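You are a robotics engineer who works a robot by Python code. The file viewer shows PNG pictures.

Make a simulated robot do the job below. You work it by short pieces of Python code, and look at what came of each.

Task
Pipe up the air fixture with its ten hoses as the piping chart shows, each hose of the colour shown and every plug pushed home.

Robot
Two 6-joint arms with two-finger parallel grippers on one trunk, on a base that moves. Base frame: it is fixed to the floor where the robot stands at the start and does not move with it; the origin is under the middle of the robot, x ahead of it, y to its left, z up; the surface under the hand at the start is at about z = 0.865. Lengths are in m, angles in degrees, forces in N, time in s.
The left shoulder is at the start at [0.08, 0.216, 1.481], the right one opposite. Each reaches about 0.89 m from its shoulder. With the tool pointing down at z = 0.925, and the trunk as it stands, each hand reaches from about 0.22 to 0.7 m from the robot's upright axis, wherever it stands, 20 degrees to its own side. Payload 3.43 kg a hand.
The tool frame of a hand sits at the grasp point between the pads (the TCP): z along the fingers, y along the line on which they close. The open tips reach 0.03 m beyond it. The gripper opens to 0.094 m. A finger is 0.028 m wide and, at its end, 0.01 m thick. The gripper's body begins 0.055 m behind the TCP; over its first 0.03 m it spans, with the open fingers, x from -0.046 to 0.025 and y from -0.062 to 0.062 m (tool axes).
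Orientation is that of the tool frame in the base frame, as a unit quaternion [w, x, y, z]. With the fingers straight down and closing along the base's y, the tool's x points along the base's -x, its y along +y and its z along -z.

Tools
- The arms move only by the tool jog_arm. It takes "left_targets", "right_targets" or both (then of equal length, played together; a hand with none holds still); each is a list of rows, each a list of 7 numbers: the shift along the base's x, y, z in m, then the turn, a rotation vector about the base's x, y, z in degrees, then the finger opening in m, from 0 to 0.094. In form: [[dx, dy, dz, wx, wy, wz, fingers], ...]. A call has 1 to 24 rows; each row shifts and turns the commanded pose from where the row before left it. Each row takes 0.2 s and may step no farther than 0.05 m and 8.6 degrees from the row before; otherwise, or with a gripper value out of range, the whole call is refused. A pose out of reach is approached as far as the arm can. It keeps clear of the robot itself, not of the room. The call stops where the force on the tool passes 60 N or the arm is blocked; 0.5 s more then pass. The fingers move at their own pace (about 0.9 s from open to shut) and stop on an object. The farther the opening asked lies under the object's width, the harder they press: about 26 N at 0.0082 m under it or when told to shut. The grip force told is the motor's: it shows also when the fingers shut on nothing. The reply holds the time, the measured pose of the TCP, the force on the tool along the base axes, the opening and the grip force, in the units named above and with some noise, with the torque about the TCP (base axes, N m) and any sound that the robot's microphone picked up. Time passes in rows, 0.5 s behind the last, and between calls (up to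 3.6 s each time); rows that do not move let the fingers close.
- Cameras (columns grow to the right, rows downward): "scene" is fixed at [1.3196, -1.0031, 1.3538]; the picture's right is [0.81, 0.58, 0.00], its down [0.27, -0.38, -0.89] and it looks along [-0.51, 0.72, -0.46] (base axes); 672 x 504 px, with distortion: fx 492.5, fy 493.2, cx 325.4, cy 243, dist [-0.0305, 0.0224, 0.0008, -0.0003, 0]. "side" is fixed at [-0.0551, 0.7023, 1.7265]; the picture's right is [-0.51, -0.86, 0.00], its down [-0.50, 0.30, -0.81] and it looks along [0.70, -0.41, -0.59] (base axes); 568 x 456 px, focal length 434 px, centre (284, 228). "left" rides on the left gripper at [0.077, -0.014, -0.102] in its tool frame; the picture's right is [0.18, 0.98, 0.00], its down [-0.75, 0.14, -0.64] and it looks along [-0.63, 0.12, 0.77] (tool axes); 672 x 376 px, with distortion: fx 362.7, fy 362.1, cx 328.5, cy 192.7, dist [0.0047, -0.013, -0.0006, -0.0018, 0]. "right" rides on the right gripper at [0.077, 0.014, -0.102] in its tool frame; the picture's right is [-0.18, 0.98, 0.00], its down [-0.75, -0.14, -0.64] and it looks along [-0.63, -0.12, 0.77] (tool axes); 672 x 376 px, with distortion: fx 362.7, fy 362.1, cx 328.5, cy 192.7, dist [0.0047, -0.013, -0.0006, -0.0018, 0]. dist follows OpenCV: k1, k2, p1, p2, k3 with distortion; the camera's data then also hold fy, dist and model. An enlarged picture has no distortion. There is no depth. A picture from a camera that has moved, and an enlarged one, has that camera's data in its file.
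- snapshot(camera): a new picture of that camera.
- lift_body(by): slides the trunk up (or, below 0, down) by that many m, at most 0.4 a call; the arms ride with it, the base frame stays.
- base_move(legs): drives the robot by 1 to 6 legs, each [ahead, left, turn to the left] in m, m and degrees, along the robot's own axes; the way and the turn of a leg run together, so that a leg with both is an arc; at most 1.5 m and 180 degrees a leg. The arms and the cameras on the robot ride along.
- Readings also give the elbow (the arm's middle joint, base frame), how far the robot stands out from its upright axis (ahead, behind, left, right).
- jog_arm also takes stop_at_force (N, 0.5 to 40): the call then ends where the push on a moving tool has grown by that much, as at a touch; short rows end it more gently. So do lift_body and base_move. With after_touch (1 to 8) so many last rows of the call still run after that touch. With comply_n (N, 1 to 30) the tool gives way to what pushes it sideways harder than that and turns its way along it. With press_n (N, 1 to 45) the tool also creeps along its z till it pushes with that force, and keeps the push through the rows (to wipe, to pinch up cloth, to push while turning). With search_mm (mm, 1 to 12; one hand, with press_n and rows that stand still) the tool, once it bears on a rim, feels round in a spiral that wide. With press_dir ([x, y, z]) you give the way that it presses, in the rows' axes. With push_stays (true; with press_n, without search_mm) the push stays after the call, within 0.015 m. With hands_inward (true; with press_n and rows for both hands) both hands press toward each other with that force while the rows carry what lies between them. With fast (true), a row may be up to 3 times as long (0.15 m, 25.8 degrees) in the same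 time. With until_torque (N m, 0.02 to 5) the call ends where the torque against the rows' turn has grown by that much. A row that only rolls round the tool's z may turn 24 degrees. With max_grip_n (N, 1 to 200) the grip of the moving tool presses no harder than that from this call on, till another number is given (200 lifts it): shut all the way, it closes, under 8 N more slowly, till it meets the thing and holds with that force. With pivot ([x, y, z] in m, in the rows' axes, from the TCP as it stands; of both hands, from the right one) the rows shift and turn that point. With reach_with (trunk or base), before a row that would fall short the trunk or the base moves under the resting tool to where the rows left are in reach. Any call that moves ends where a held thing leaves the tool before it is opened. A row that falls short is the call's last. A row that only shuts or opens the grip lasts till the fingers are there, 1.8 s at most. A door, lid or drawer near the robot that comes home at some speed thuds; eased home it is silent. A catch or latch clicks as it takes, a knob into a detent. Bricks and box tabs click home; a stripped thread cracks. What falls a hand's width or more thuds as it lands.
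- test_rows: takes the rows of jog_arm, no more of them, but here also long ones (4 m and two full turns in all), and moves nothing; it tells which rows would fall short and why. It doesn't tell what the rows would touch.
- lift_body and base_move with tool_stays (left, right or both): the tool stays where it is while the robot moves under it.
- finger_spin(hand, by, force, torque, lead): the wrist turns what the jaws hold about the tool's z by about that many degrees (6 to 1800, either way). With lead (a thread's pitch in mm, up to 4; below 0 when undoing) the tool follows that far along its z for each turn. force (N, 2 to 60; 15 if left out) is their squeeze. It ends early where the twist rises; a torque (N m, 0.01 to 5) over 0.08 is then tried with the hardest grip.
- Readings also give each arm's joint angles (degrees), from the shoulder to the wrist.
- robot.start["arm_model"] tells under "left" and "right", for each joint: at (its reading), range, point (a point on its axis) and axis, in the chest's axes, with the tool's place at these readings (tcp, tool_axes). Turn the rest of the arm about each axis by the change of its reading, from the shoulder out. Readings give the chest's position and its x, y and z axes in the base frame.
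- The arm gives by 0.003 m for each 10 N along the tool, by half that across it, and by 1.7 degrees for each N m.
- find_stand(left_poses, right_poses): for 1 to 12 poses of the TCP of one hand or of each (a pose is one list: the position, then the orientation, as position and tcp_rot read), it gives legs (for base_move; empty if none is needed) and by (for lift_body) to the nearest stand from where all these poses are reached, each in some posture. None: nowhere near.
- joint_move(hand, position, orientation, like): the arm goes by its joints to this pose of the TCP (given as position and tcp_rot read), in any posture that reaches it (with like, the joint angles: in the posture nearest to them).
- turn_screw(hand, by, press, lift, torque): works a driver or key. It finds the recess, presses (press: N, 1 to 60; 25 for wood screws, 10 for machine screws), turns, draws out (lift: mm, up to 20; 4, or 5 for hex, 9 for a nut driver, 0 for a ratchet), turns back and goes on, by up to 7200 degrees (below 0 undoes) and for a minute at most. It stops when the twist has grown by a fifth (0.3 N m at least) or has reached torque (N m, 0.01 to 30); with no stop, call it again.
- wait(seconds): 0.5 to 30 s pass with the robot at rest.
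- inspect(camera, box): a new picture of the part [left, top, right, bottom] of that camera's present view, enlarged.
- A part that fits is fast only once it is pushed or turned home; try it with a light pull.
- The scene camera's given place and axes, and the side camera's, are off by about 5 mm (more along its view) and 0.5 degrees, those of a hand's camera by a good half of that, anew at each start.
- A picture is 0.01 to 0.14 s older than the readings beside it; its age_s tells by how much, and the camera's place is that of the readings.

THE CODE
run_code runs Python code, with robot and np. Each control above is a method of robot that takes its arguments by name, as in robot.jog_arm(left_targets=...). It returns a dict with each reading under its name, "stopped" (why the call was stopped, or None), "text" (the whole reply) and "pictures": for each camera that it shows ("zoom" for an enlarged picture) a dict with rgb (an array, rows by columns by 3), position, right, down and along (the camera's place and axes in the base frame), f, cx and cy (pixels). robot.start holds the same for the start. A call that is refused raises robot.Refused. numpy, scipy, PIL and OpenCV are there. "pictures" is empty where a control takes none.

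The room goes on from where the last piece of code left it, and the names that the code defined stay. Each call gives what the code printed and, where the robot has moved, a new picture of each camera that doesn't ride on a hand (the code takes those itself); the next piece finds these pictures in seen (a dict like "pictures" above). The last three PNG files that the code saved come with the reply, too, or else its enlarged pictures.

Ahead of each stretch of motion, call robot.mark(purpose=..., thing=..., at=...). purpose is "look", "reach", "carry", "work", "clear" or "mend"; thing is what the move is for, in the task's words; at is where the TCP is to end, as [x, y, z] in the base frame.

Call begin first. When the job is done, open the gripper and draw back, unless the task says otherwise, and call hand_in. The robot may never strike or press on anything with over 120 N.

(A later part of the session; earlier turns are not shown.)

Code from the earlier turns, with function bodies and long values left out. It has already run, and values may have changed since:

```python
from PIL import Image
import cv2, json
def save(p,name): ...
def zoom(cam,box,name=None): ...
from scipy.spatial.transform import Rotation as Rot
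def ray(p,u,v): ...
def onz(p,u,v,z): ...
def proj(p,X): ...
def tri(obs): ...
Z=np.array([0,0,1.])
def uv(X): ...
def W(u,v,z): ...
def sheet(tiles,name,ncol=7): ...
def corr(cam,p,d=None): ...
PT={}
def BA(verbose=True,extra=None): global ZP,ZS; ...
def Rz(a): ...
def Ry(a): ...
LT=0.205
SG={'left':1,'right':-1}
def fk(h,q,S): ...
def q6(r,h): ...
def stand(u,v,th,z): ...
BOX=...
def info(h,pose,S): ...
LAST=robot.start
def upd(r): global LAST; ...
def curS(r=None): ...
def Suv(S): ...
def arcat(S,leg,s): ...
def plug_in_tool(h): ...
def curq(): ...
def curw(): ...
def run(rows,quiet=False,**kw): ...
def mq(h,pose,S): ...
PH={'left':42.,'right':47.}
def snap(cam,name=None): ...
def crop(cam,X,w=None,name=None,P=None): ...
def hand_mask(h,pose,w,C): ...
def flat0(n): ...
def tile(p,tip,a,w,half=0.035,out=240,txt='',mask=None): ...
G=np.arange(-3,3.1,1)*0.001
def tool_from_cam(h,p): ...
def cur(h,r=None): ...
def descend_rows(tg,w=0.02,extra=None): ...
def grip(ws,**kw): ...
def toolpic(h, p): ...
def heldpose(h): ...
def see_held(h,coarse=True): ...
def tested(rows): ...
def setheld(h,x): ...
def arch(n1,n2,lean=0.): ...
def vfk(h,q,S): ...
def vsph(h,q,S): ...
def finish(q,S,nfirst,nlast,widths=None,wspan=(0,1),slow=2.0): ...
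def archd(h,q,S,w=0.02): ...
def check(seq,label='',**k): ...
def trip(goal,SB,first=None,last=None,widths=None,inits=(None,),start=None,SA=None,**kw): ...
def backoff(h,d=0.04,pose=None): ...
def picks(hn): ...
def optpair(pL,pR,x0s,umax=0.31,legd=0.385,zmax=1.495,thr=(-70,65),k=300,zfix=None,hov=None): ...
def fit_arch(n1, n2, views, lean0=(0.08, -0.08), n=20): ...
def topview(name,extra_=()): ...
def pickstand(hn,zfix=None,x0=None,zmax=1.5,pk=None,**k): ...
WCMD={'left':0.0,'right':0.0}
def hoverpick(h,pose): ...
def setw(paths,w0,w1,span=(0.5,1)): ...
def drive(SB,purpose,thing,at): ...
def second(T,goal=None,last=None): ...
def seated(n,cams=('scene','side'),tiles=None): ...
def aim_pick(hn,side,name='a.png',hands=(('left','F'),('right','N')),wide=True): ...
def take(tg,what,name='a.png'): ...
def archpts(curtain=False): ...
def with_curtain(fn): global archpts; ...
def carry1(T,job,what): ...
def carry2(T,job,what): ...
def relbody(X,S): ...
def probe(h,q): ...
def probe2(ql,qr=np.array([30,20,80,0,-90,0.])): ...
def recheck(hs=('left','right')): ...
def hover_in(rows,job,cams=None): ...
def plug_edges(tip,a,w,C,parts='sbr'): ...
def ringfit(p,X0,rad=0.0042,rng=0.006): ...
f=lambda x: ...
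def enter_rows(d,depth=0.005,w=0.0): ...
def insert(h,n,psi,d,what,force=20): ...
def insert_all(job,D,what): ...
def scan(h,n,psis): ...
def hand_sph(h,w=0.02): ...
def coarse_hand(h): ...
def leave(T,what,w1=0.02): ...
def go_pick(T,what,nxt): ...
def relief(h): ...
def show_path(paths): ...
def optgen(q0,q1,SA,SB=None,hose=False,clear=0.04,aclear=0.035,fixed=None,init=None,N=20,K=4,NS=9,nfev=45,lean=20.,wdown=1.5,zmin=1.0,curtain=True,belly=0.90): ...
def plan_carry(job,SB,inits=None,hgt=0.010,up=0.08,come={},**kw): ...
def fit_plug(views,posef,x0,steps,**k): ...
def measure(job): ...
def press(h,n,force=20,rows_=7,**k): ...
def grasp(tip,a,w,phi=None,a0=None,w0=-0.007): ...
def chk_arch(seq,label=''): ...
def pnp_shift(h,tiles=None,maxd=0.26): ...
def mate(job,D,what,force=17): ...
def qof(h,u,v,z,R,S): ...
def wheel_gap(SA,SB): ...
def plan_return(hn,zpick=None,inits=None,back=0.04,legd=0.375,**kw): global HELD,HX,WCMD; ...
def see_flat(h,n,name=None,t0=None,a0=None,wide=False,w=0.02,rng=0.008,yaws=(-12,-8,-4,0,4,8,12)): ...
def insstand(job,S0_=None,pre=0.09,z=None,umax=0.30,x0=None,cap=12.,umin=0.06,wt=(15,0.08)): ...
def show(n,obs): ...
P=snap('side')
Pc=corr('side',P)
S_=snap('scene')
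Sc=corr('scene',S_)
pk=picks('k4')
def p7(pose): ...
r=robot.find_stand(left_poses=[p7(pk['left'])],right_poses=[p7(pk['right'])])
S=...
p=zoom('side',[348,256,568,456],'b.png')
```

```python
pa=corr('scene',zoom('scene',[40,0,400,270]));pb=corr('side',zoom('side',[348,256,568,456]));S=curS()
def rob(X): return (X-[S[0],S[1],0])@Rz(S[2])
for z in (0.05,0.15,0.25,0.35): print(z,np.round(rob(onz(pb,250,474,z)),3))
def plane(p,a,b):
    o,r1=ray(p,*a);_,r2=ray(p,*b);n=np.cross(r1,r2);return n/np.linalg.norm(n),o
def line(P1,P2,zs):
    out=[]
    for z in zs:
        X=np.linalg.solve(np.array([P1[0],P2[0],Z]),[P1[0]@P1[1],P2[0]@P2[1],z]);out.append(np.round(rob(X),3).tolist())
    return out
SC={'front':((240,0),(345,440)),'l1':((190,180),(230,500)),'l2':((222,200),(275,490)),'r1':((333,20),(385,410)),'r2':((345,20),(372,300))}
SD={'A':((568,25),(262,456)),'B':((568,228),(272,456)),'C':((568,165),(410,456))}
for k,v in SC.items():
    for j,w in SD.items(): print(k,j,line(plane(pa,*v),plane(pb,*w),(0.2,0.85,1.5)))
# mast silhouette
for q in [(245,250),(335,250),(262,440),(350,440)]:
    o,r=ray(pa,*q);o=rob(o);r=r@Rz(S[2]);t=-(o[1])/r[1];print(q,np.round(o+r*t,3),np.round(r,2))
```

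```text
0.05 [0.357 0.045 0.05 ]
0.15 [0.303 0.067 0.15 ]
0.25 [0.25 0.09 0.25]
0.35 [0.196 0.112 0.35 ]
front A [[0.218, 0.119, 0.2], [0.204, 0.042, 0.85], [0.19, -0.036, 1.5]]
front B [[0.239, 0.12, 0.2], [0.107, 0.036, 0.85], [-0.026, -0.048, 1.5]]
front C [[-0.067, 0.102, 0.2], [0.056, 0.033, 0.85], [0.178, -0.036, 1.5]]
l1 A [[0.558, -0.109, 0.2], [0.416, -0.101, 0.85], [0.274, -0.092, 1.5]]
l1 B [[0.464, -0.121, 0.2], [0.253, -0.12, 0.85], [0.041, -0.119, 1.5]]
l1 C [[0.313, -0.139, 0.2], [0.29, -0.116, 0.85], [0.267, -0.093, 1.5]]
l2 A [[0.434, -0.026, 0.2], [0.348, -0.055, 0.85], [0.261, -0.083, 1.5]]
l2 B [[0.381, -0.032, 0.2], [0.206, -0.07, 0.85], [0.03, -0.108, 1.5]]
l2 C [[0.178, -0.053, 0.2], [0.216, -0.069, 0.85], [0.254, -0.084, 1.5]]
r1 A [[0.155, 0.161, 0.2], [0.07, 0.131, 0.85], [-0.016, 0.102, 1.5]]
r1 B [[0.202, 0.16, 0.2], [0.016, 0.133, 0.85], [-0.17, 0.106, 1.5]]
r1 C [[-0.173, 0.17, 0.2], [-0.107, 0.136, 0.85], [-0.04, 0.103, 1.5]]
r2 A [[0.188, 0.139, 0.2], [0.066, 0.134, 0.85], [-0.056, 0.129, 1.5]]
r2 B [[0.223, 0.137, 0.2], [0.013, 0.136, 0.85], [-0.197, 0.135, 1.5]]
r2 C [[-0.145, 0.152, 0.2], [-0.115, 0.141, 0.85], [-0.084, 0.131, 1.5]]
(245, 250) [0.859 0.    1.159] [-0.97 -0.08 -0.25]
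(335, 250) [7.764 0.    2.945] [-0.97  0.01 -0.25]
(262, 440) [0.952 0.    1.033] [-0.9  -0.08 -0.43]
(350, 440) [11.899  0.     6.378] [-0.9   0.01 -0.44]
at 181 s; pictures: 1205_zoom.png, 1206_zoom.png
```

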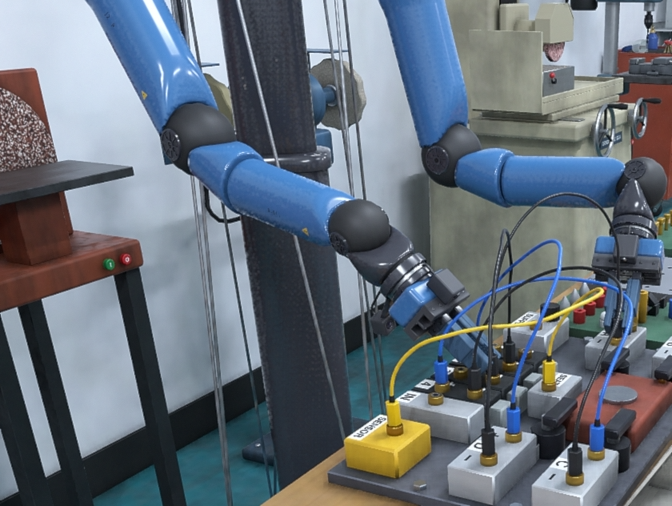

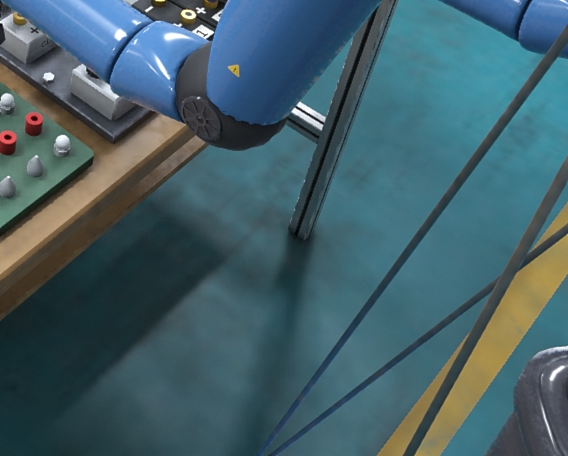

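```python
pa=corr('scene',zoom('scene',[400,85,512,169],'a.png'));pb=corr('side',zoom('side',[110,255,240,359],'b.png'));pc_=corr('side',zoom('side',[40,340,185,456],'c.png'))
```

```text
at 181 s; pictures: a.png, b.png, c.png
```

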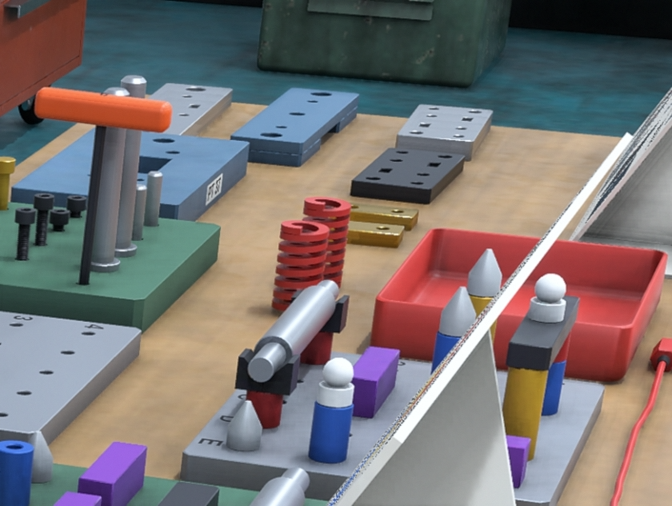

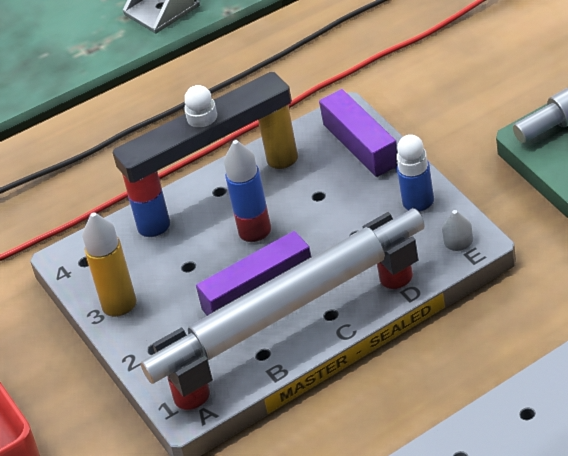

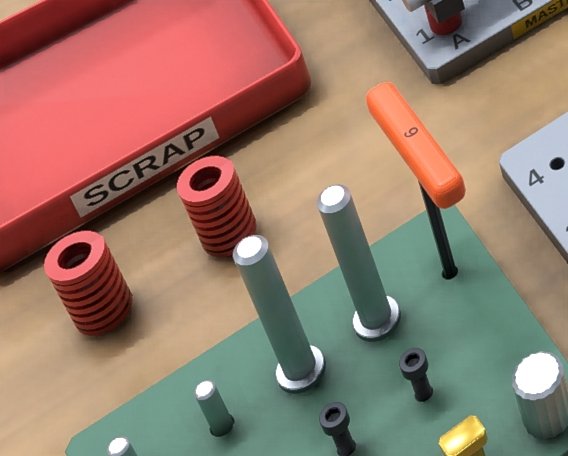

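```python
for n,o in dict(ball=[(pa,549,286),(pb,198,98)],coneY=[(pa,488,249),(pb,95,213)],coneB=[(pa,462,287),(pb,236,141)],ball2=[(pa,338,370),(pb,411,147)],rodN=[(pa,262,369),(pb,420,217)],rodF=[(pa,330,290),(pb,148,372)],T1=[(pa,168,117),(pc_,376,95)],T2=[(pa,40,103),(pc_,455,195)],post=[(pa,116,90),(pc_,334,196)]).items():
    X,e=tri(o);print(n,np.round(uv(X),3),np.round(e*1000,1))
```

```text
ball [0.949 0.394 0.947] [0.3 0.3]
coneY [0.904 0.483 0.942] [0. 0.]
coneB [0.905 0.393 0.942] [0. 0.]
ball2 [0.86  0.304 0.914] [0.6 0.6]
rodN [0.816 0.327 0.903] [0.6 0.6]
rodF [0.815 0.503 0.903] [1.3 1.3]
T1 [0.697 0.563 0.982] [0. 0.]
T2 [0.617 0.561 0.983] [1.1 1.1]
post [0.653 0.606 0.986] [0.5 0.5]
at 181 s; pictures: none, as the robot has not moved
```

```python
BOX['master']=([0.785,0.275,0.85],[0.978,0.51,0.868]);BOX['masterT']=([0.893,0.325,0.85],[0.962,0.495,0.956]);BOX['masterL']=([0.8,0.29,0.85],[0.96,0.505,0.922])
BOX['tools']=([0.52,0.55,0.85],[0.8,0.8,0.93]);BOX['Tkey']=([0.605,0.548,0.85],[0.705,0.67,0.993]);BOX['chart2']=([0.85,0.84,0.85],[1.1,1.3,1.13])
def ypose(n,h,yaw,tip=None,a=None,phi=None):
    if tip is None: tip,a=flat0(n)
    c=tip-a*0.026;a2=Rz(-SG[h]*yaw)@a   # hand's body swings toward the robot
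    return grasp(c+a2*0.026,a2,Z,phi or PH[h])
for yaw in (0,8,12):
  P_={'left':ypose('k4F','left',yaw),'right':ypose('k4N','right',yaw)}
  print('yaw',yaw,[np.round(uv(p[0]-p[1][:,2]*LT),3) for p in P_.values()])
  for u in (0.33,0.345):
    for z in (1.22,1.25,1.28,1.31):
      S=stand(u,0.265,0,z);print(u,z,'|',info('left',P_['left'],S),'|',info('right',P_['right'],S))
```

```text
yaw 0 [array([1.056, 0.357, 1.018]), array([1.06 , 0.171, 1.032])]
0.33 1.22 | unreach | unreach
0.33 1.25 | unreach | unreach
0.33 1.28 | unreach | unreach
0.33 1.31 | unreach | unreach
0.345 1.22 | [-11  58  32 -47 -99 -81] m=10 env masterT 0.010 body 0.115 | [-11  59  32 -43 -98 -83] m=10 env table 0.047 body 0.115
0.345 1.25 | unreach | [-11  62  19 -42 -91 -77] m=-3 env table 0.047 body 0.115
0.345 1.28 | unreach | unreach
0.345 1.31 | unreach | unreach
yaw 8 [array([1.033, 0.359, 1.018]), array([1.038, 0.169, 1.032])]
0.33 1.22 | [-11  54  39 -48 -95 -89] m=17 env masterT 0.004 body 0.114 | [-11  56  38 -43 -94 -91] m=16 env pegs 0.046 body 0.115
0.33 1.25 | [-11  56  30 -48 -91 -84] m=8 env masterT 0.015 body 0.114 | [-11  57  30 -43 -89 -86] m=8 env table 0.047 body 0.115
0.33 1.28 | unreach | unreach
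0.33 1.31 | unreach | unreach
0.345 1.22 | [-11  50  48 -48 -98 -92] m=17 env masterT -0.006 body 0.113 | [-11  51  47 -43 -98 -94] m=17 env pegs 0.032 body 0.114
0.345 1.25 | [-11  50  41 -48 -95 -88] m=19 env masterT 0.006 body 0.113 | [-11  51  41 -43 -94 -90] m=19 env table 0.047 body 0.114
0.345 1.28 | [-11  52  33 -48 -90 -83] m=11 env masterT 0.017 body 0.114 | [-11  53  33 -43 -89 -85] m=11 env table 0.047 body 0.114
0.345 1.31 | unreach | unreach
yaw 12 [array([1.021, 0.36 , 1.018]), array([1.028, 0.167, 1.032])]
0.33 1.22 | [-11  51  46 -48 -95 -94] m=20 env masterT -0.004 body 0.114 | [-11  52  45 -43 -94 -96] m=21 env pegs 0.035 body 0.114
0.33 1.25 | [-11  51  40 -48 -91 -90] m=18 env masterT 0.007 body 0.114 | [-11  53  39 -43 -90 -92] m=17 env table 0.047 body 0.114
0.33 1.28 | [-11  53  30 -48 -86 -85] m=8 env masterT 0.015 body 0.114 | [-11  55  29 -43 -84 -87] m=7 env table 0.047 body 0.114
0.33 1.31 | unreach | unreach
0.345 1.22 | [-11  47  53 -49 -97 -97] m=18 env masterT -0.012 body 0.113 | [-11  48  52 -43 -97 -99] m=18 env pegs 0.020 body 0.113
0.345 1.25 | [-11  47  48 -48 -94 -93] m=21 env masterT 0.000 body 0.113 | [-11  48  48 -43 -93 -95] m=22 env pegs 0.040 body 0.113
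0.345 1.28 | [-11  47  41 -48 -90 -88] m=19 env masterT 0.010 body 0.113 | [-11  49  41 -43 -89 -91] m=19 env table 0.047 body 0.113
0.345 1.31 | [-11  50  31 -48 -85 -83] m=9 env masterT 0.016 body 0.113 | [-11  51  31 -43 -83 -86] m=9 env table 0.047 body 0.114
at 181 s; pictures: none, as the robot has not moved
```

```python
pa=corr('scene',zoom('scene',[260,50,420,170]));im=pa['rgb'].copy();S=curS()
q=q6(LAST,'left');p,R,sh,e,wr=fk('left',q,S)
for t in np.linspace(0,1,11):
    X=e+(wr-e)*t;c=proj(pa,X)[0];cv2.circle(im,(int(c[0]),int(c[1])),2,(255,255,0),-1)
    for dz,col in((-.03,(0,255,0)),(-.04,(255,0,0)),(-.05,(255,255,255)),(-.06,(255,0,255))):
        r_=X-pa['position'];r_/=np.linalg.norm(r_);ax=(wr-e)/np.linalg.norm(wr-e);n=np.cross(r_,ax);n/=np.linalg.norm(n);n*=np.sign(n[2])
        c=proj(pa,X+n*dz)[0];cv2.circle(im,(int(c[0]),int(c[1])),2,col,-1)
Image.fromarray(im).resize((1008,759)).save('a.png'); print(hand_sph('left'))
```

```text
(array([[-0.014, -0.037, -0.067],
       [-0.014, -0.013, -0.067],
       [-0.014,  0.013, -0.067],
       [-0.014,  0.037, -0.067],
       [ 0.014, -0.037, -0.067],
       [ 0.014, -0.013, -0.067],
       [ 0.014,  0.013, -0.067],
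       [ 0.014,  0.037, -0.067],
       [-0.014, -0.037, -0.1  ],
       [-0.014, -0.013, -0.1  ],
       [-0.014,  0.013, -0.1  ],
       [-0.014,  0.037, -0.1  ],
       [ 0.014, -0.037, -0.1  ],
       [ 0.014, -0.013, -0.1  ],
       [ 0.014,  0.013, -0.1  ],
       [ 0.014,  0.037, -0.1  ],
       [-0.034, -0.008, -0.07 ],
       [-0.034,  0.008, -0.07 ],
       [-0.034, -0.008, -0.092],
       [-0.034,  0.008, -0.092],
       [ 0.086, -0.014, -0.113],
       [ 0.055, -0.007, -0.12 ],
       [ 0.   ,  0.   , -0.13 ],
       [ 0.   ,  0.   , -0.16 ],
       [ 0.   ,  0.   , -0.205]]), array([0.012, 0.012, 0.012, 0.012, 0.012, 0.012, 0.012, 0.012, 0.012, 0.012, 0.012, 0.012, 0.012, 0.012, 0.012, 0.012, 0.013, 0.013, 0.013, 0.013,
       0.021, 0.012, 0.038, 0.038, 0.05 ]))
at 181 s; pictures: a.png
```

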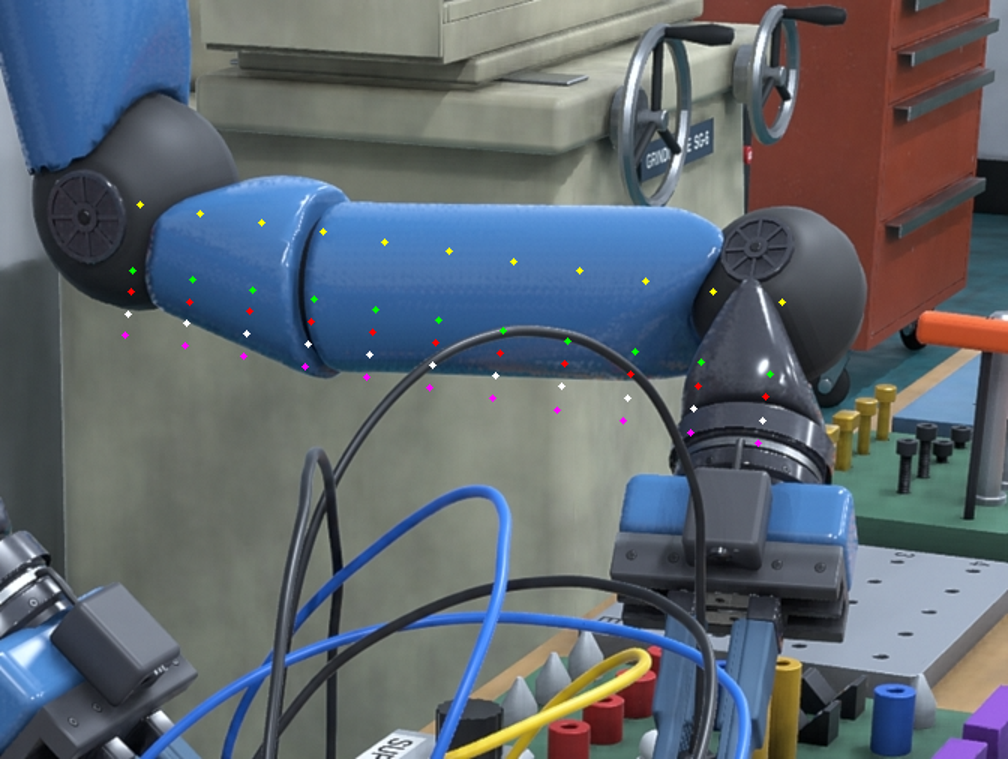

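```python
HELD={'left':None,'right':None};HX={'left':None,'right':None}
for ph in (42,46):
    PH['left']=ph;scan('left','B-',(-110,-95,-80,-65,-50))
scan('right','1-',(-45,-30,-15,0,15))
topview('a.png')
```

```text
left B- -110 {} pegs 0.02
left B- -95 {} pegs 0.02
left B- -80 {} pegs 0.02
left B- -65 {} pegs 0.02
left B- -50 {'k3': 0.026} pegs 0.022
left B- -110 {} pegs 0.01
left B- -95 {} pegs 0.01
left B- -80 {} pegs 0.01
left B- -65 {} pegs 0.01
left B- -50 {'k3': 0.025} pegs 0.011
right 1- -45 {'b2': 0.037, 'k2': 0.025} front 0.024
right 1- -30 {'b2': 0.034, 'k2': 0.022} front 0.04
right 1- -15 {'b2': 0.024, 'k2': 0.019} front 0.052
right 1- 0 {'b2': 0.015, 'k2': 0.018} front 0.052
right 1- 15 {'b2': 0.002, 'k2': 0.017} front 0.052
at 181 s; pictures: a.png
```

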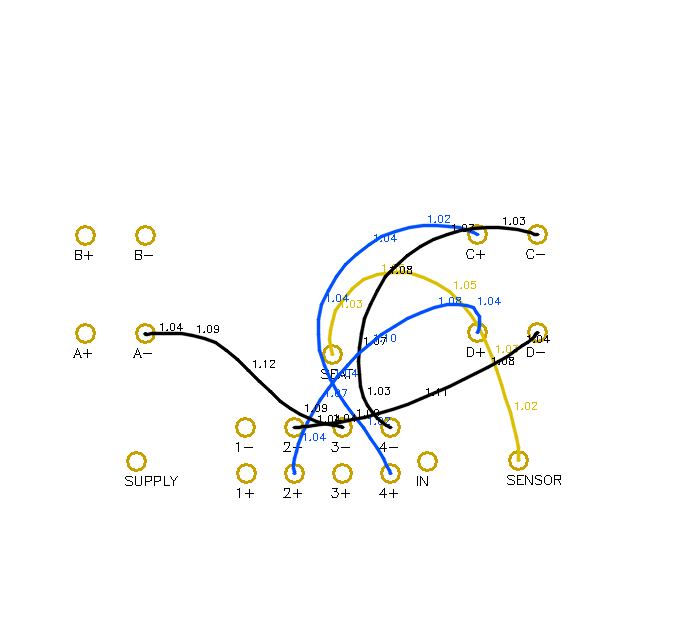

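```python
PH['left']=45;YAW=10
def plan_back(pk,x,zpick,inits,back=0.06,w=0.026,**kw):
    global HELD,HX,WCMD
    HELD={'left':None,'right':None};HX={'left':None,'right':None};z=curS()[3]
    SB=stand(x[0],x[1],x[2],z);hv={h:(hoverpick(h,pk[h])[0]+Z*(z-zpick),pk[h][1]) for h in SG}
    keepW=dict(WCMD);WCMD={'left':w,'right':w}
    T=trip(hv,SB,first={h:backoff(h,back) for h in SG},clear=0.05,inits=inits,**kw)
    WCMD=keepW;T['pk']=pk;T['dz']=zpick-z;return T
pk={'left':ypose('k4F','left',YAW),'right':ypose('k4N','right',YAW)}
for u in (0.325,0.338,0.35):
    for z in (1.25,1.27):
        S=stand(u,0.265,0,z);print(u,z,'|',info('left',pk['left'],S),'|',info('right',pk['right'],S),'| hover',[round(mq(h,hoverpick(h,pk[h]),S)) for h in SG])
print(curq())
T=plan_back(pk,(0.338,0.265,0),1.265,inits=[{'left':np.array([10,25,105,-20,-90,-85.]),'right':np.array([-15,25,95,-10,-80,-60.])}])
```

```text
0.325 1.25 | [-10  55  34 -45 -90 -88] m=12 env masterT 0.019 body 0.115 | [-11  57  30 -43 -88 -88] m=8 env table 0.047 body 0.115 | hover [18, 15]
0.325 1.27 | [-10  57  26 -45 -86 -84] m=4 env masterT 0.025 body 0.115 | [-11  60  19 -43 -83 -83] m=-3 env table 0.047 body 0.115 | hover [13, 9]
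0.338 1.25 | [-11  50  43 -45 -94 -91] m=21 env masterT 0.012 body 0.114 | [-11  52  40 -43 -92 -91] m=18 env table 0.047 body 0.114 | hover [18, 18]
0.338 1.27 | [-11  51  38 -45 -91 -88] m=16 env masterT 0.019 body 0.114 | [-11  53  35 -43 -89 -88] m=13 env table 0.047 body 0.114 | hover [21, 19]
0.35 1.25 | [-11  47  49 -45 -96 -93] m=19 env masterT 0.005 body 0.113 | [-11  48  47 -43 -95 -93] m=20 env pegs 0.040 body 0.113 | hover [16, 16]
0.35 1.27 | [-11  47  45 -45 -93 -90] m=22 env masterT 0.013 body 0.113 | [-11  49  43 -43 -92 -91] m=21 env table 0.047 body 0.113 | hover [19, 19]
{'left': array([ 51.3,   6.5,  87.1,  42.8, -84.8, -79.9]), 'right': array([-39.9,  26.8,  55.6,  18.2, -35.8, -24.5])}
cost 3.21
arms 1 left arm 0.014 pegs@0.0; left fing -0.002 AB@0.0; left body 0.109 @0.2; left marg 8.104 @0.67; right arm 0.050 front@0.0; right fing 0.001 front@0.0; right body 0.099 @0.0; right marg 16.503 @1.0 | hands 0.181@0.0 | span 0.217..0.351
   arches  left k3 0.005@0.02; right k3 0.005@0.02; left k3 0.029@0.2; right b1 0.019@0.2
left [[0.716, -0.084, 0.899], [0.712, -0.06, 0.925], [0.722, -0.039, 0.95], [0.759, -0.046, 0.975], [0.786, -0.089, 1.003], [0.791, -0.163, 1.035], [0.77, -0.251, 1.078]] axis [ 0.76  0.16 -0.63]
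right [[0.625, -0.282, 0.902], [0.598, -0.282, 0.925], [0.567, -0.287, 0.951], [0.543, -0.321, 0.977], [0.523, -0.374, 1.011], [0.492, -0.443, 1.062], [0.449, -0.527, 1.134]] axis [-0.59 -0.72 -0.36]
drive left arm 0.095 chart@0.33; left fing 0.053 chart@0.29; left body 0.118 @0.17; left marg 8.809 @0.0; right arm 0.140 chart@0.71; right fing 0.069 chart@0.71; right body 0.102 @0.88; right marg 16.503 @0.0 | hands 0.193@0.0 | span 0.351..0.351
   arches  right k2 0.021@0.25
  leg [ 0.133  0.352 52.343] umax 0.338 leg dist 0.913
arms 2 left arm 0.116 Tkey@0.0; left fing 0.139 masterT@1.0; left body 0.114 @1.0; left marg 8.809 @0.0; right arm 0.099 chart@1.0; right fing 0.063 chart@1.0; right body 0.102 @0.0; right marg 16.503 @0.0 | hands 0.077@1.0 | span 0.351..0.446
   arches  all over 0.03
left [[0.975, 0.654, 1.078], [0.999, 0.637, 1.076], [1.019, 0.619, 1.075], [1.033, 0.602, 1.074], [1.044, 0.586, 1.074], [1.051, 0.569, 1.075], [1.056, 0.552, 1.078]] axis [0.15 0.99 0.  ]
right [[0.998, 0.231, 1.134], [1.014, 0.195, 1.123], [1.029, 0.158, 1.112], [1.041, 0.122, 1.101], [1.051, 0.085, 1.092], [1.058, 0.049, 1.084], [1.062, 0.013, 1.078]] axis [ 0.18 -0.98 -0.  ]
rows 15 8
at 181 s; pictures: none, as the robot has not moved
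```

```python
def plan_back(pk,x,zpick,inits,back=0.06,w=0.026,clear=0.07,**kw):
    global HELD,HX,WCMD
    HELD={'left':None,'right':None};HX={'left':None,'right':None};z=curS()[3]
    SB=stand(x[0],x[1],x[2],z);hv={h:(hoverpick(h,pk[h])[0]+Z*(z-zpick),pk[h][1]) for h in SG}
    keepW=dict(WCMD);WCMD={'left':w,'right':w}
    T=trip(hv,SB,first={h:backoff(h,back) for h in SG},clear=clear,inits=inits,**kw)
    WCMD=keepW;T['pk']=pk;T['dz']=zpick-z;return T
T=plan_back(pk,(0.338,0.265,0),1.265,clear=0.08,aclear=0.05,NS=15,inits=[{'left':np.array([30,15,115,0,-90,-85.]),'right':np.array([-20,20,100,-10,-75,-60.])}])
```

```text
cost 2.98
arms 1 left arm 0.014 pegs@0.0; left fing -0.002 AB@0.0; left body 0.109 @0.24; left marg 12.891 @0.59; right arm 0.050 front@0.0; right fing 0.001 front@0.0; right body 0.099 @0.0; right marg 21.994 @0.0 | hands 0.181@0.0 | span 0.217..0.484
   arches  left k3 0.005@0.02; right k3 0.004@0.02; left k3 0.024@0.2; right b1 0.017@0.2
left [[0.716, -0.084, 0.899], [0.713, -0.065, 0.92], [0.714, -0.041, 0.947], [0.749, -0.024, 0.99], [0.784, -0.046, 1.026], [0.805, -0.089, 1.053], [0.81, -0.136, 1.08]] axis [ 0.58  0.53 -0.62]
right [[0.625, -0.282, 0.902], [0.603, -0.282, 0.921], [0.574, -0.285, 0.947], [0.535, -0.326, 0.994], [0.508, -0.4, 1.044], [0.479, -0.473, 1.096], [0.443, -0.541, 1.156]] axis [-0.23 -0.71 -0.67]
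drive left arm 0.093 Tkey@0.96; left fing 0.079 chart@0.21; left body 0.117 @0.12; left marg 13.209 @0.0; right arm 0.148 pegs@0.88; right fing 0.081 chart@0.75; right body 0.105 @0.21; right marg 33.013 @0.0 | hands 0.301@0.21 | span 0.484..0.484
   arches  all over 0.03
  leg [ 0.133  0.352 52.343] umax 0.338 leg dist 0.913
arms 2 left arm 0.094 Tkey@0.0; left fing 0.079 chart2@0.0; left body 0.114 @1.0; left marg 13.209 @0.0; right arm 0.099 chart@1.0; right fing 0.063 chart@1.0; right body 0.105 @0.0; right marg 19.820 @0.84 | hands 0.077@1.0 | span 0.446..0.484
   arches  all over 0.03
left [[0.909, 0.756, 1.08], [0.943, 0.722, 1.072], [0.972, 0.689, 1.068], [0.997, 0.657, 1.066], [1.019, 0.623, 1.067], [1.039, 0.589, 1.071], [1.056, 0.552, 1.078]] axis [ 0.15  0.99 -0.  ]
right [[1.005, 0.218, 1.156], [1.029, 0.183, 1.129], [1.045, 0.151, 1.109], [1.056, 0.118, 1.095], [1.062, 0.084, 1.085], [1.064, 0.049, 1.08], [1.062, 0.013, 1.078]] axis [ 0.18 -0.98 -0.  ]
rows 13 12
at 181 s; pictures: none, as the robot has not moved
```

```python
ok=leave(T,'black hose',w1=0.026) and drive(T['SB'],'reach','black hose (last one)',T['pk']['right'][0])
print(ok,LAST['text'].split('\n')[-6:])
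for z in (1.25,1.265,1.28):
    S=curS();S=(S[0],S[1],S[2],z);print(z,'|',info('left',pk['left'],S),'|',info('right',pk['right'],S))
a=zoom('scene',[200,90,420,280],'a.png')
```

```text
rows 13 every row is in reach
preload [[3.4, -1.6, 14.4], [-0.3, -1.3, 15.5]]
forces [-0.1, -0.3, 0.0] [-0.4, -0.3, 0.5] [] {'left': array([ 0.7, -1.2, -2. ]), 'right': array([-1.3, -2.4, -3.8])}
drive left arm 0.093 Tkey@0.96; left fing 0.075 chart@0.21; left body 0.117 @0.42; left marg 13.300 @0.0; right arm 0.148 pegs@0.88; right fing 0.077 chart@0.79; right body 0.105 @0.0; right marg 32.100 @0.0 | hands 0.299@0.42 | span 0.487..0.487
   arches  all over 0.03
  leg [ 0.131  0.352 52.335] umax 0.338 leg dist 0.912
landed [ 0.339  0.265 -0.402  1.462] aim [0.338 0.265 0.    1.461] None []
True ['right_elbow: [0.5377, 0.2118, 1.1347]', 'trunk travel left (down, up): [-0.792, 0.048]', 'robot x, y, heading: [0.2827, 0.3263, 10.7]', 'stands out: [0.672, 0.385, 0.527, 0.365]', 'chest position: [0.2853, 0.3214, 1.4615]', 'chest axes: [[0.9838, 0.1791, 0.0], [-0.1791, 0.9838, 0.0021], [0.0004, -0.0021, 1.0]]']
1.25 | [-10  49  45 -45 -94 -91] m=21 env masterT 0.011 body 0.114 | [-11  52  40 -43 -92 -91] m=18 env table 0.047 body 0.114
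1.265 | [-10  50  41 -45 -92 -89] m=19 env masterT 0.015 body 0.114 | [-11  53  36 -43 -90 -89] m=14 env table 0.047 body 0.114
1.28 | [-10  50  37 -45 -90 -87] m=15 env masterT 0.021 body 0.114 | [-11  54  32 -43 -87 -86] m=10 env table 0.047 body 0.114
at 187 s; pictures: scene, side, a.png
```

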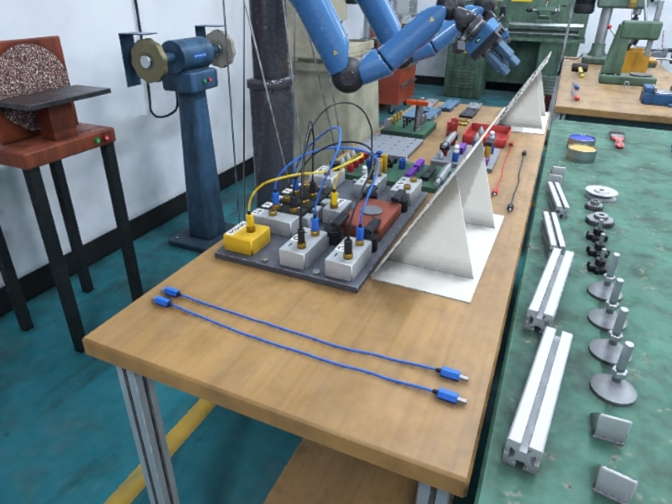

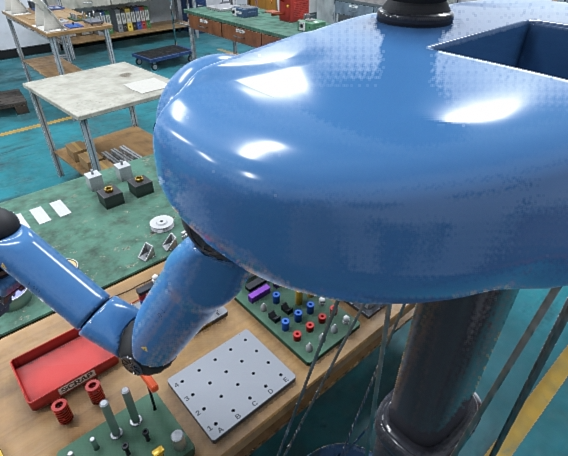

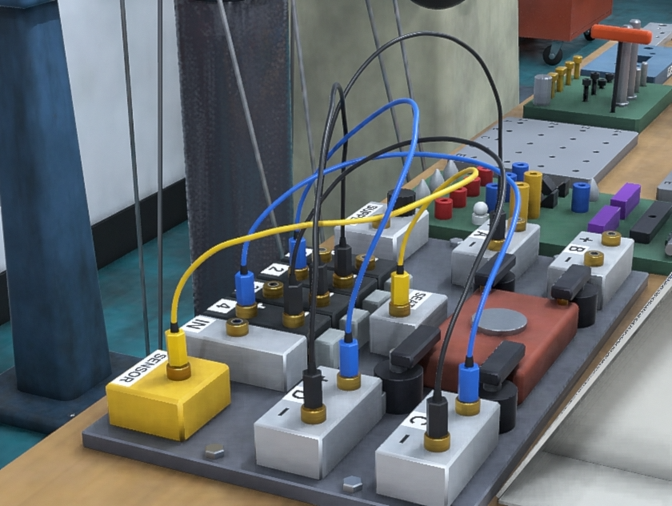

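```python
rows=second(T)
if rows is not None:
    r=run(rows,quiet=True);print('hover',r['stopped'],r['left_contact_force'],r['right_contact_force'],curS()[3],{h:np.round(uv(cur(h)[0]-T['goal'][h][0])*1000,1) for h in SG})
    imL=snap('left');imR=snap('right');save(imL,'b.png');save(imR,'c.png')
    dz=float(np.mean([hoverpick(h,pk[h])[0][2]-cur(h)[0][2] for h in SG]));S=curS();S1=(S[0],S[1],S[2],S[3]+dz);qs=curq()
    check([((S[0],S[1],S[2],S[3]+dz*s),qs,curw()) for s in np.linspace(0,1,12)],'trunk');print(dz)
```

```text
cost 1.46
arms left arm 0.094 Tkey@0.0; left fing 0.087 chart2@0.0; left body 0.114 @1.0; left marg 13.006 @0.12; right arm 0.099 chart@1.0; right fing 0.063 chart@1.0; right body 0.105 @0.0; right marg 17.799 @0.69 | hands 0.077@1.0 | span 0.446..0.483
   arches  all over 0.03
left [[0.915, 0.748, 1.079], [0.942, 0.718, 1.076], [0.967, 0.686, 1.073], [0.992, 0.654, 1.072], [1.015, 0.621, 1.072], [1.036, 0.588, 1.074], [1.056, 0.552, 1.078]] axis [0.15 0.99 0.  ]
right [[1.005, 0.208, 1.149], [1.02, 0.177, 1.13], [1.033, 0.146, 1.114], [1.043, 0.114, 1.1], [1.052, 0.081, 1.09], [1.058, 0.048, 1.082], [1.062, 0.013, 1.078]] axis [ 0.18 -0.98 -0.  ]
rows 12 every row is in reach
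hover None [0.7, -0.3, 0.0] [0.2, 0.7, -0.2] 1.4617 {'left': array([-0.5,  2.8, -0.9]), 'right': array([-1.8, -0. ,  1.7])}
trunk left arm 0.028 masterT@1.0; left fing 0.026 table@1.0; left body 0.114 @0.0; left marg 19.700 @0.0; right arm 0.070 pegs@1.0; right fing 0.030 table@1.0; right body 0.113 @0.0; right marg 19.800 @0.0 | hands 0.078@0.0 | span 0.447..0.447
   arches  all over 0.03
-0.1962775208732086
at 190 s; pictures: scene, side, b.png, c.png
```

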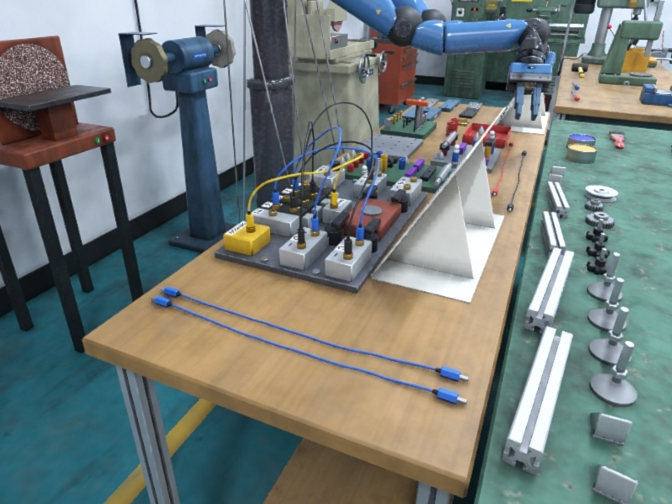

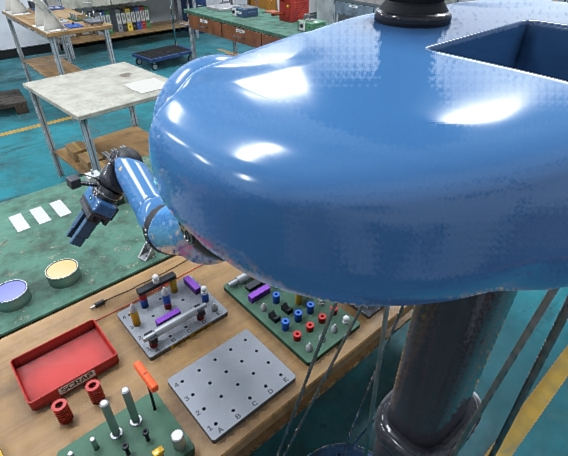

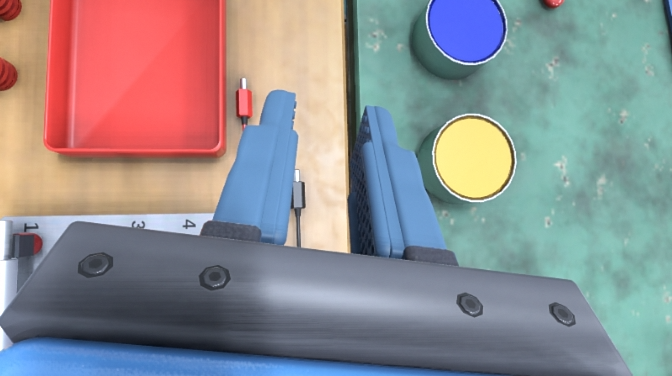

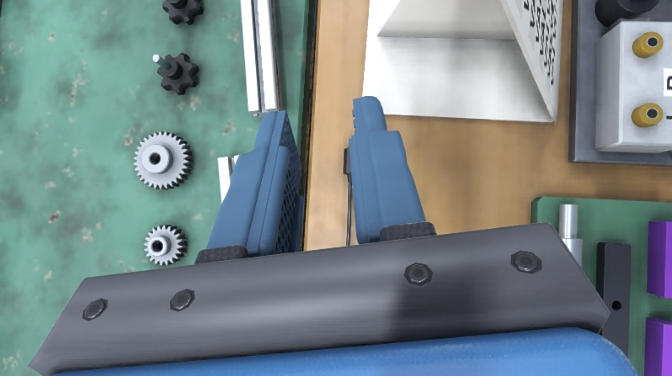

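```python
pz=corr('left',zoom('left',[180,60,360,220],'b.png'))
tipR,aR,t1=see_flat('left','rF',rng=0.008)
tipK,aK,t2=see_flat('left','k4F')
sheet([t1,t2],'c.png',2);print(np.round(uv(tipR),4),np.round(uv(aR),3),np.round(uv(tipK),4))
PZ_red=pz
```

```text
left rF seen off [-0.6  1.   0. ] yaw -0.4 score 24.2
left k4F seen off [-1.1 -2.   0. ] yaw -0.2 score 25.0
[0.9979 0.643  0.8576] [-0.03  1.    0.  ] [1.0503 0.5499 0.8576]
at 190 s; pictures: b.png, c.png
```

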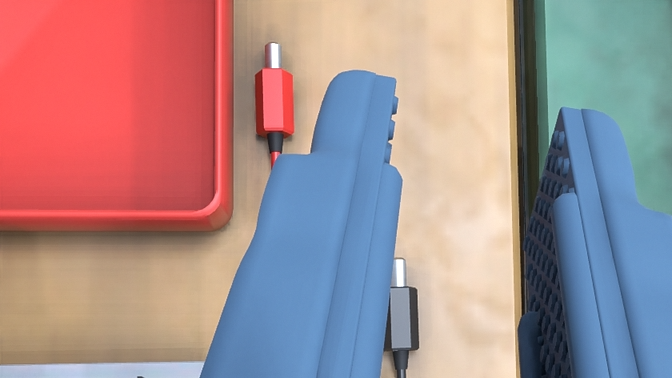

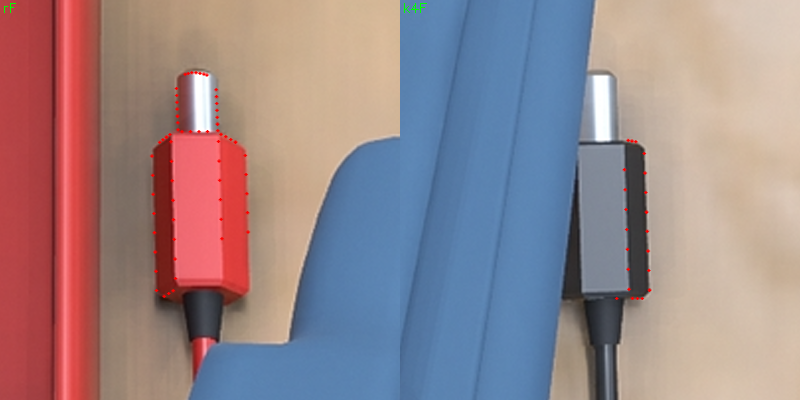

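```python
PT['rFt']=tipR.copy();PT['rFr']=tipR-aR*0.048
print('tray bottom',[np.round(uv(onz(pz,*q,0.85)),4) for q in [(233,60),(233,200),(100,231)]],'rim',[np.round(uv(onz(pz,*q,0.88)),4) for q in [(224,60),(224,190),(100,219)]],'master',np.round(uv(onz(pz,100,364,0.865)),4))
robot.mark(purpose='reach',thing='black hose (last one)',at=[float(a) for a in pk['right'][0]])
r=upd(robot.lift_body(by=dz));print(r['stopped'],curS()[3],r['left_contact_force'],r['right_contact_force'],{h:np.round(uv(cur(h)[0]-hoverpick(h,pk[h])[0])*1000,1) for h in SG})
def aim2(hn,yaws,name='a.png',hands=(('left','F'),('right','N')),w=0.026):
    tg={};tl=[]
    for h,s in hands:
        t0,a0=flat0(hn+s);tip,a,t=see_flat(h,hn+s,w=w);tl.append(t)
        if abs(np.degrees(np.arcsin(np.cross(a0,a)[2])))<1.5: a=a0
        tg[h]=ypose(None,h,yaws[h],tip,a)
    sheet(tl,name,len(tl));return tg
tg=aim2('k4',{'left':YAW,'right':YAW})
zoom('side',[40,200,280,392],'b.png');zoom('scene',[380,60,580,220],'c.png')
```

```text
tray bottom [array([0.9804, 0.6391, 0.85  ]), array([0.9804, 0.577 , 0.85  ]), array([0.9258, 0.5634, 0.85  ])] rim [array([0.9812, 0.6276, 0.88  ]), array([0.9812, 0.5746, 0.88  ]), array([0.9345, 0.5628, 0.88  ])] master [0.9308 0.507  0.865 ]
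None 1.2658 [-0.6, -0.2, 0.7] [-0.1, 0.1, 0.8] {'left': array([-0.2,  2.1,  0.1]), 'right': array([-2.9,  0.4,  1.1])}
left k4F seen off [-0.6 -2.2  0. ] yaw -0.1 score 23.7
right k4N seen off [-2.2 -0.7  0. ] yaw 0.5 score 21.6
at 193 s; pictures: scene, side, a.png, b.png, c.png
```

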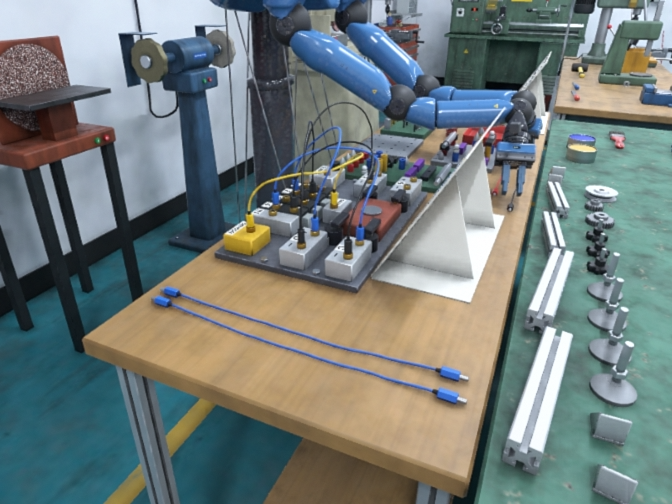

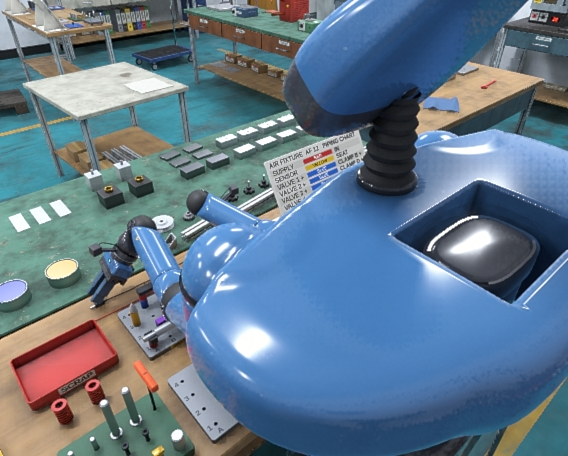

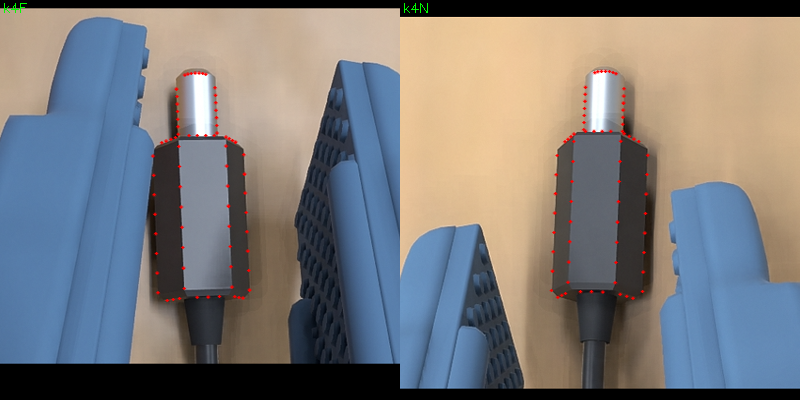

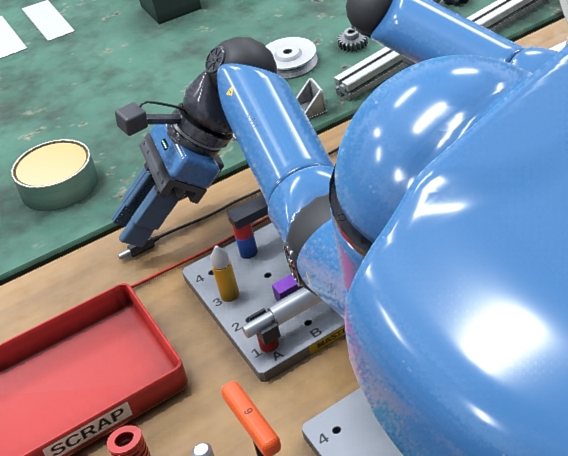

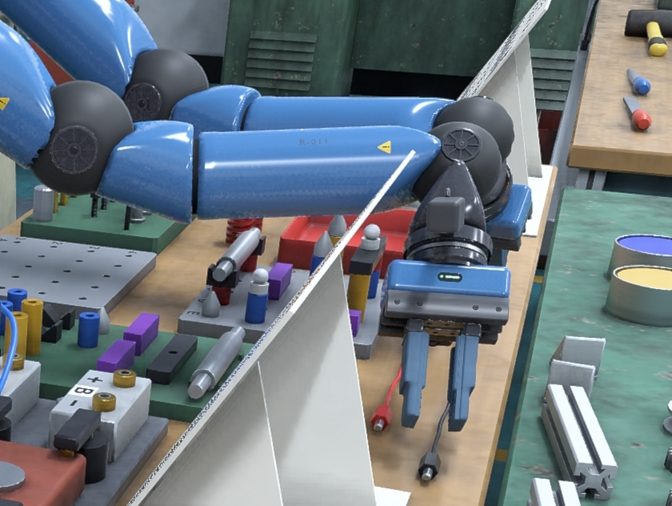

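```python
def take(tg,what,name='a.png',w=0.02):
    rows=descend_rows(tg,w=w)
    if not tested(rows): return False
    robot.mark(purpose='reach',thing=what,at=[float(a) for a in list(tg.values())[-1][0]])
    r=run(rows,quiet=True);F={h:np.array(r[h+'_contact_force']) for h in tg}
    print('down',r['stopped'],F,{h:np.round(uv(cur(h)[0]-tg[h][0])*1000,1) for h in tg},curS()[3])
    if r['stopped'] or max(np.linalg.norm(f) for f in F.values())>7 or max(np.linalg.norm(cur(h)[0]-tg[h][0]) for h in tg)>0.003: print('NOT CLOSED');return False
    r=grip({h:0.0 for h in tg},quiet=True);print('grip',[(r[h+'_width'],r[h+'_grasp_force'],r[h+'_contact_force']) for h in tg])
    sheet([see_held(h) for h in tg],name,len(tg))
    for h in tg: x=HX[h];setheld(h,[x[0],x[1]*.5,x[2],np.clip(x[3]*.3,-.0005,.0005),0,x[5]])
    return True
ok=take(tg,'black hose (last one)',w=0.026);print(ok)
```

```text
descend left arm 0.016 masterT@1.0; left fing 0.003 table@1.0; left body 0.114 @0.39; left marg 19.073 @1.0; right arm 0.047 table@1.0; right fing 0.003 table@1.0; right body 0.113 @0.0; right marg 16.240 @1.0 | hands 0.079@0.0 | span 0.448..0.467
   arches  all over 0.03
rows 6 every row is in reach
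down None {'left': array([-0.6,  0.7,  2.8]), 'right': array([-0.3,  1. , -0.2])} {'left': array([ 1.1,  0.2, -0.6]), 'right': array([ 0.1, -0.4, -0.4])} 1.2658
grip [(0.0145, 26.1, [0.5, -0.9, 2.9]), (0.0149, 26.4, [0.2, 0.0, 1.2])]
left held: along 0.6 w -0.7 y 0.0 mm pitch 3.0 yaw 0.5 roll -2 score 23.9
right held: along -0.4 w -1.3 y 0.4 mm pitch 2.6 yaw 0.1 roll -8 score 16.1
True
at 196 s; pictures: scene, side, a.png
```

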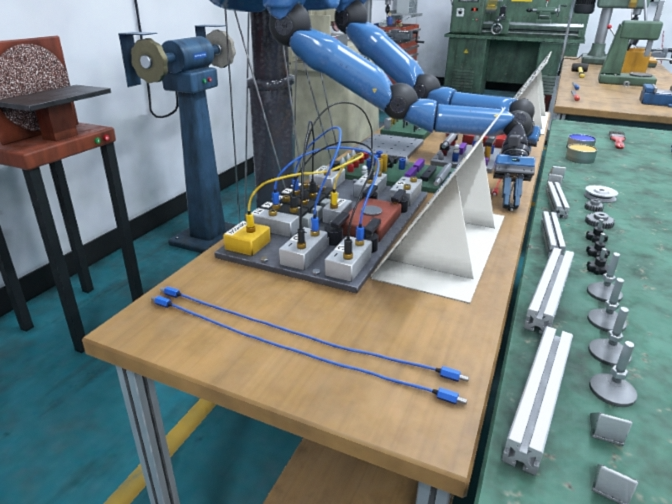

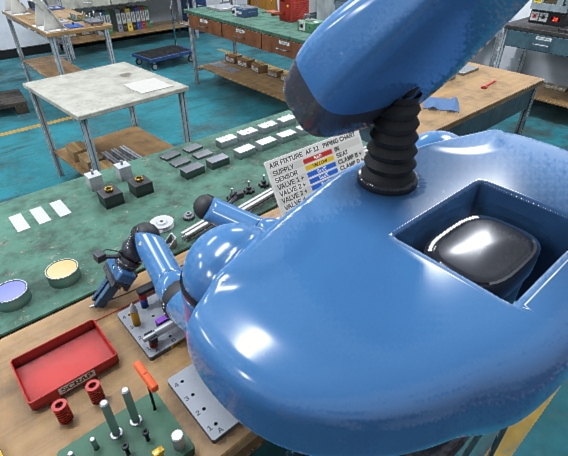

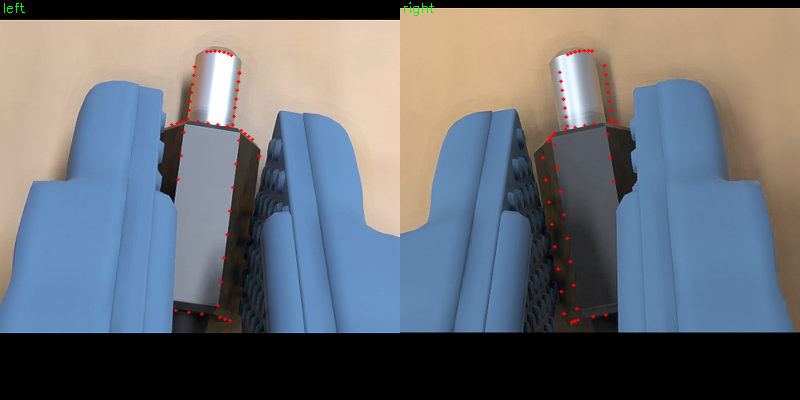

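```python
def see_held2(h,yaws=(-8,-6,-4,-2,0,2,4,6,8)):
    t0,a0=plug_in_tool(h);P=snap(h);Pp,R=tool_from_cam(h,P);p=crop(h,Pp+R@(t0-a0*0.018),200,P=P);q=toolpic(h,p)
    mk=hand_mask(h,(np.zeros(3),np.eye(3)),0.0165,q['position']);f=heldpose(h)
    x,sc=fit_plug([(q,mk)],f,np.zeros(6),[G[2:5]*0.8,[0],np.array([-.0007,0,.0007]),[0],np.radians(yaws)/20,np.radians([-15,0,15])/100],prior=[.003,.001,.001,.002,.005,.005],rng_m=0.001)
    tip,a,w=f(x);print(h,'held: along %.1f w %.1f y %.1f mm pitch %.1f yaw %.1f roll %.0f score %.1f'%(*(x[:3]*1000),*np.degrees(x[3:5]*20),np.degrees(x[5]*100),sc))
    return x,tile(q,tip,a,w,0.03,400,h,mk)
xr,t1=see_held2('right');xl,t2=see_held2('left');sheet([t2,t1],'a.png',2)
```

```text
right held: along -0.7 w -0.3 y -0.1 mm pitch 2.4 yaw 1.9 roll -2 score 19.3
left held: along 0.6 w -0.7 y 0.1 mm pitch 2.8 yaw 0.6 roll -2 score 23.8
at 196 s; pictures: a.png
```

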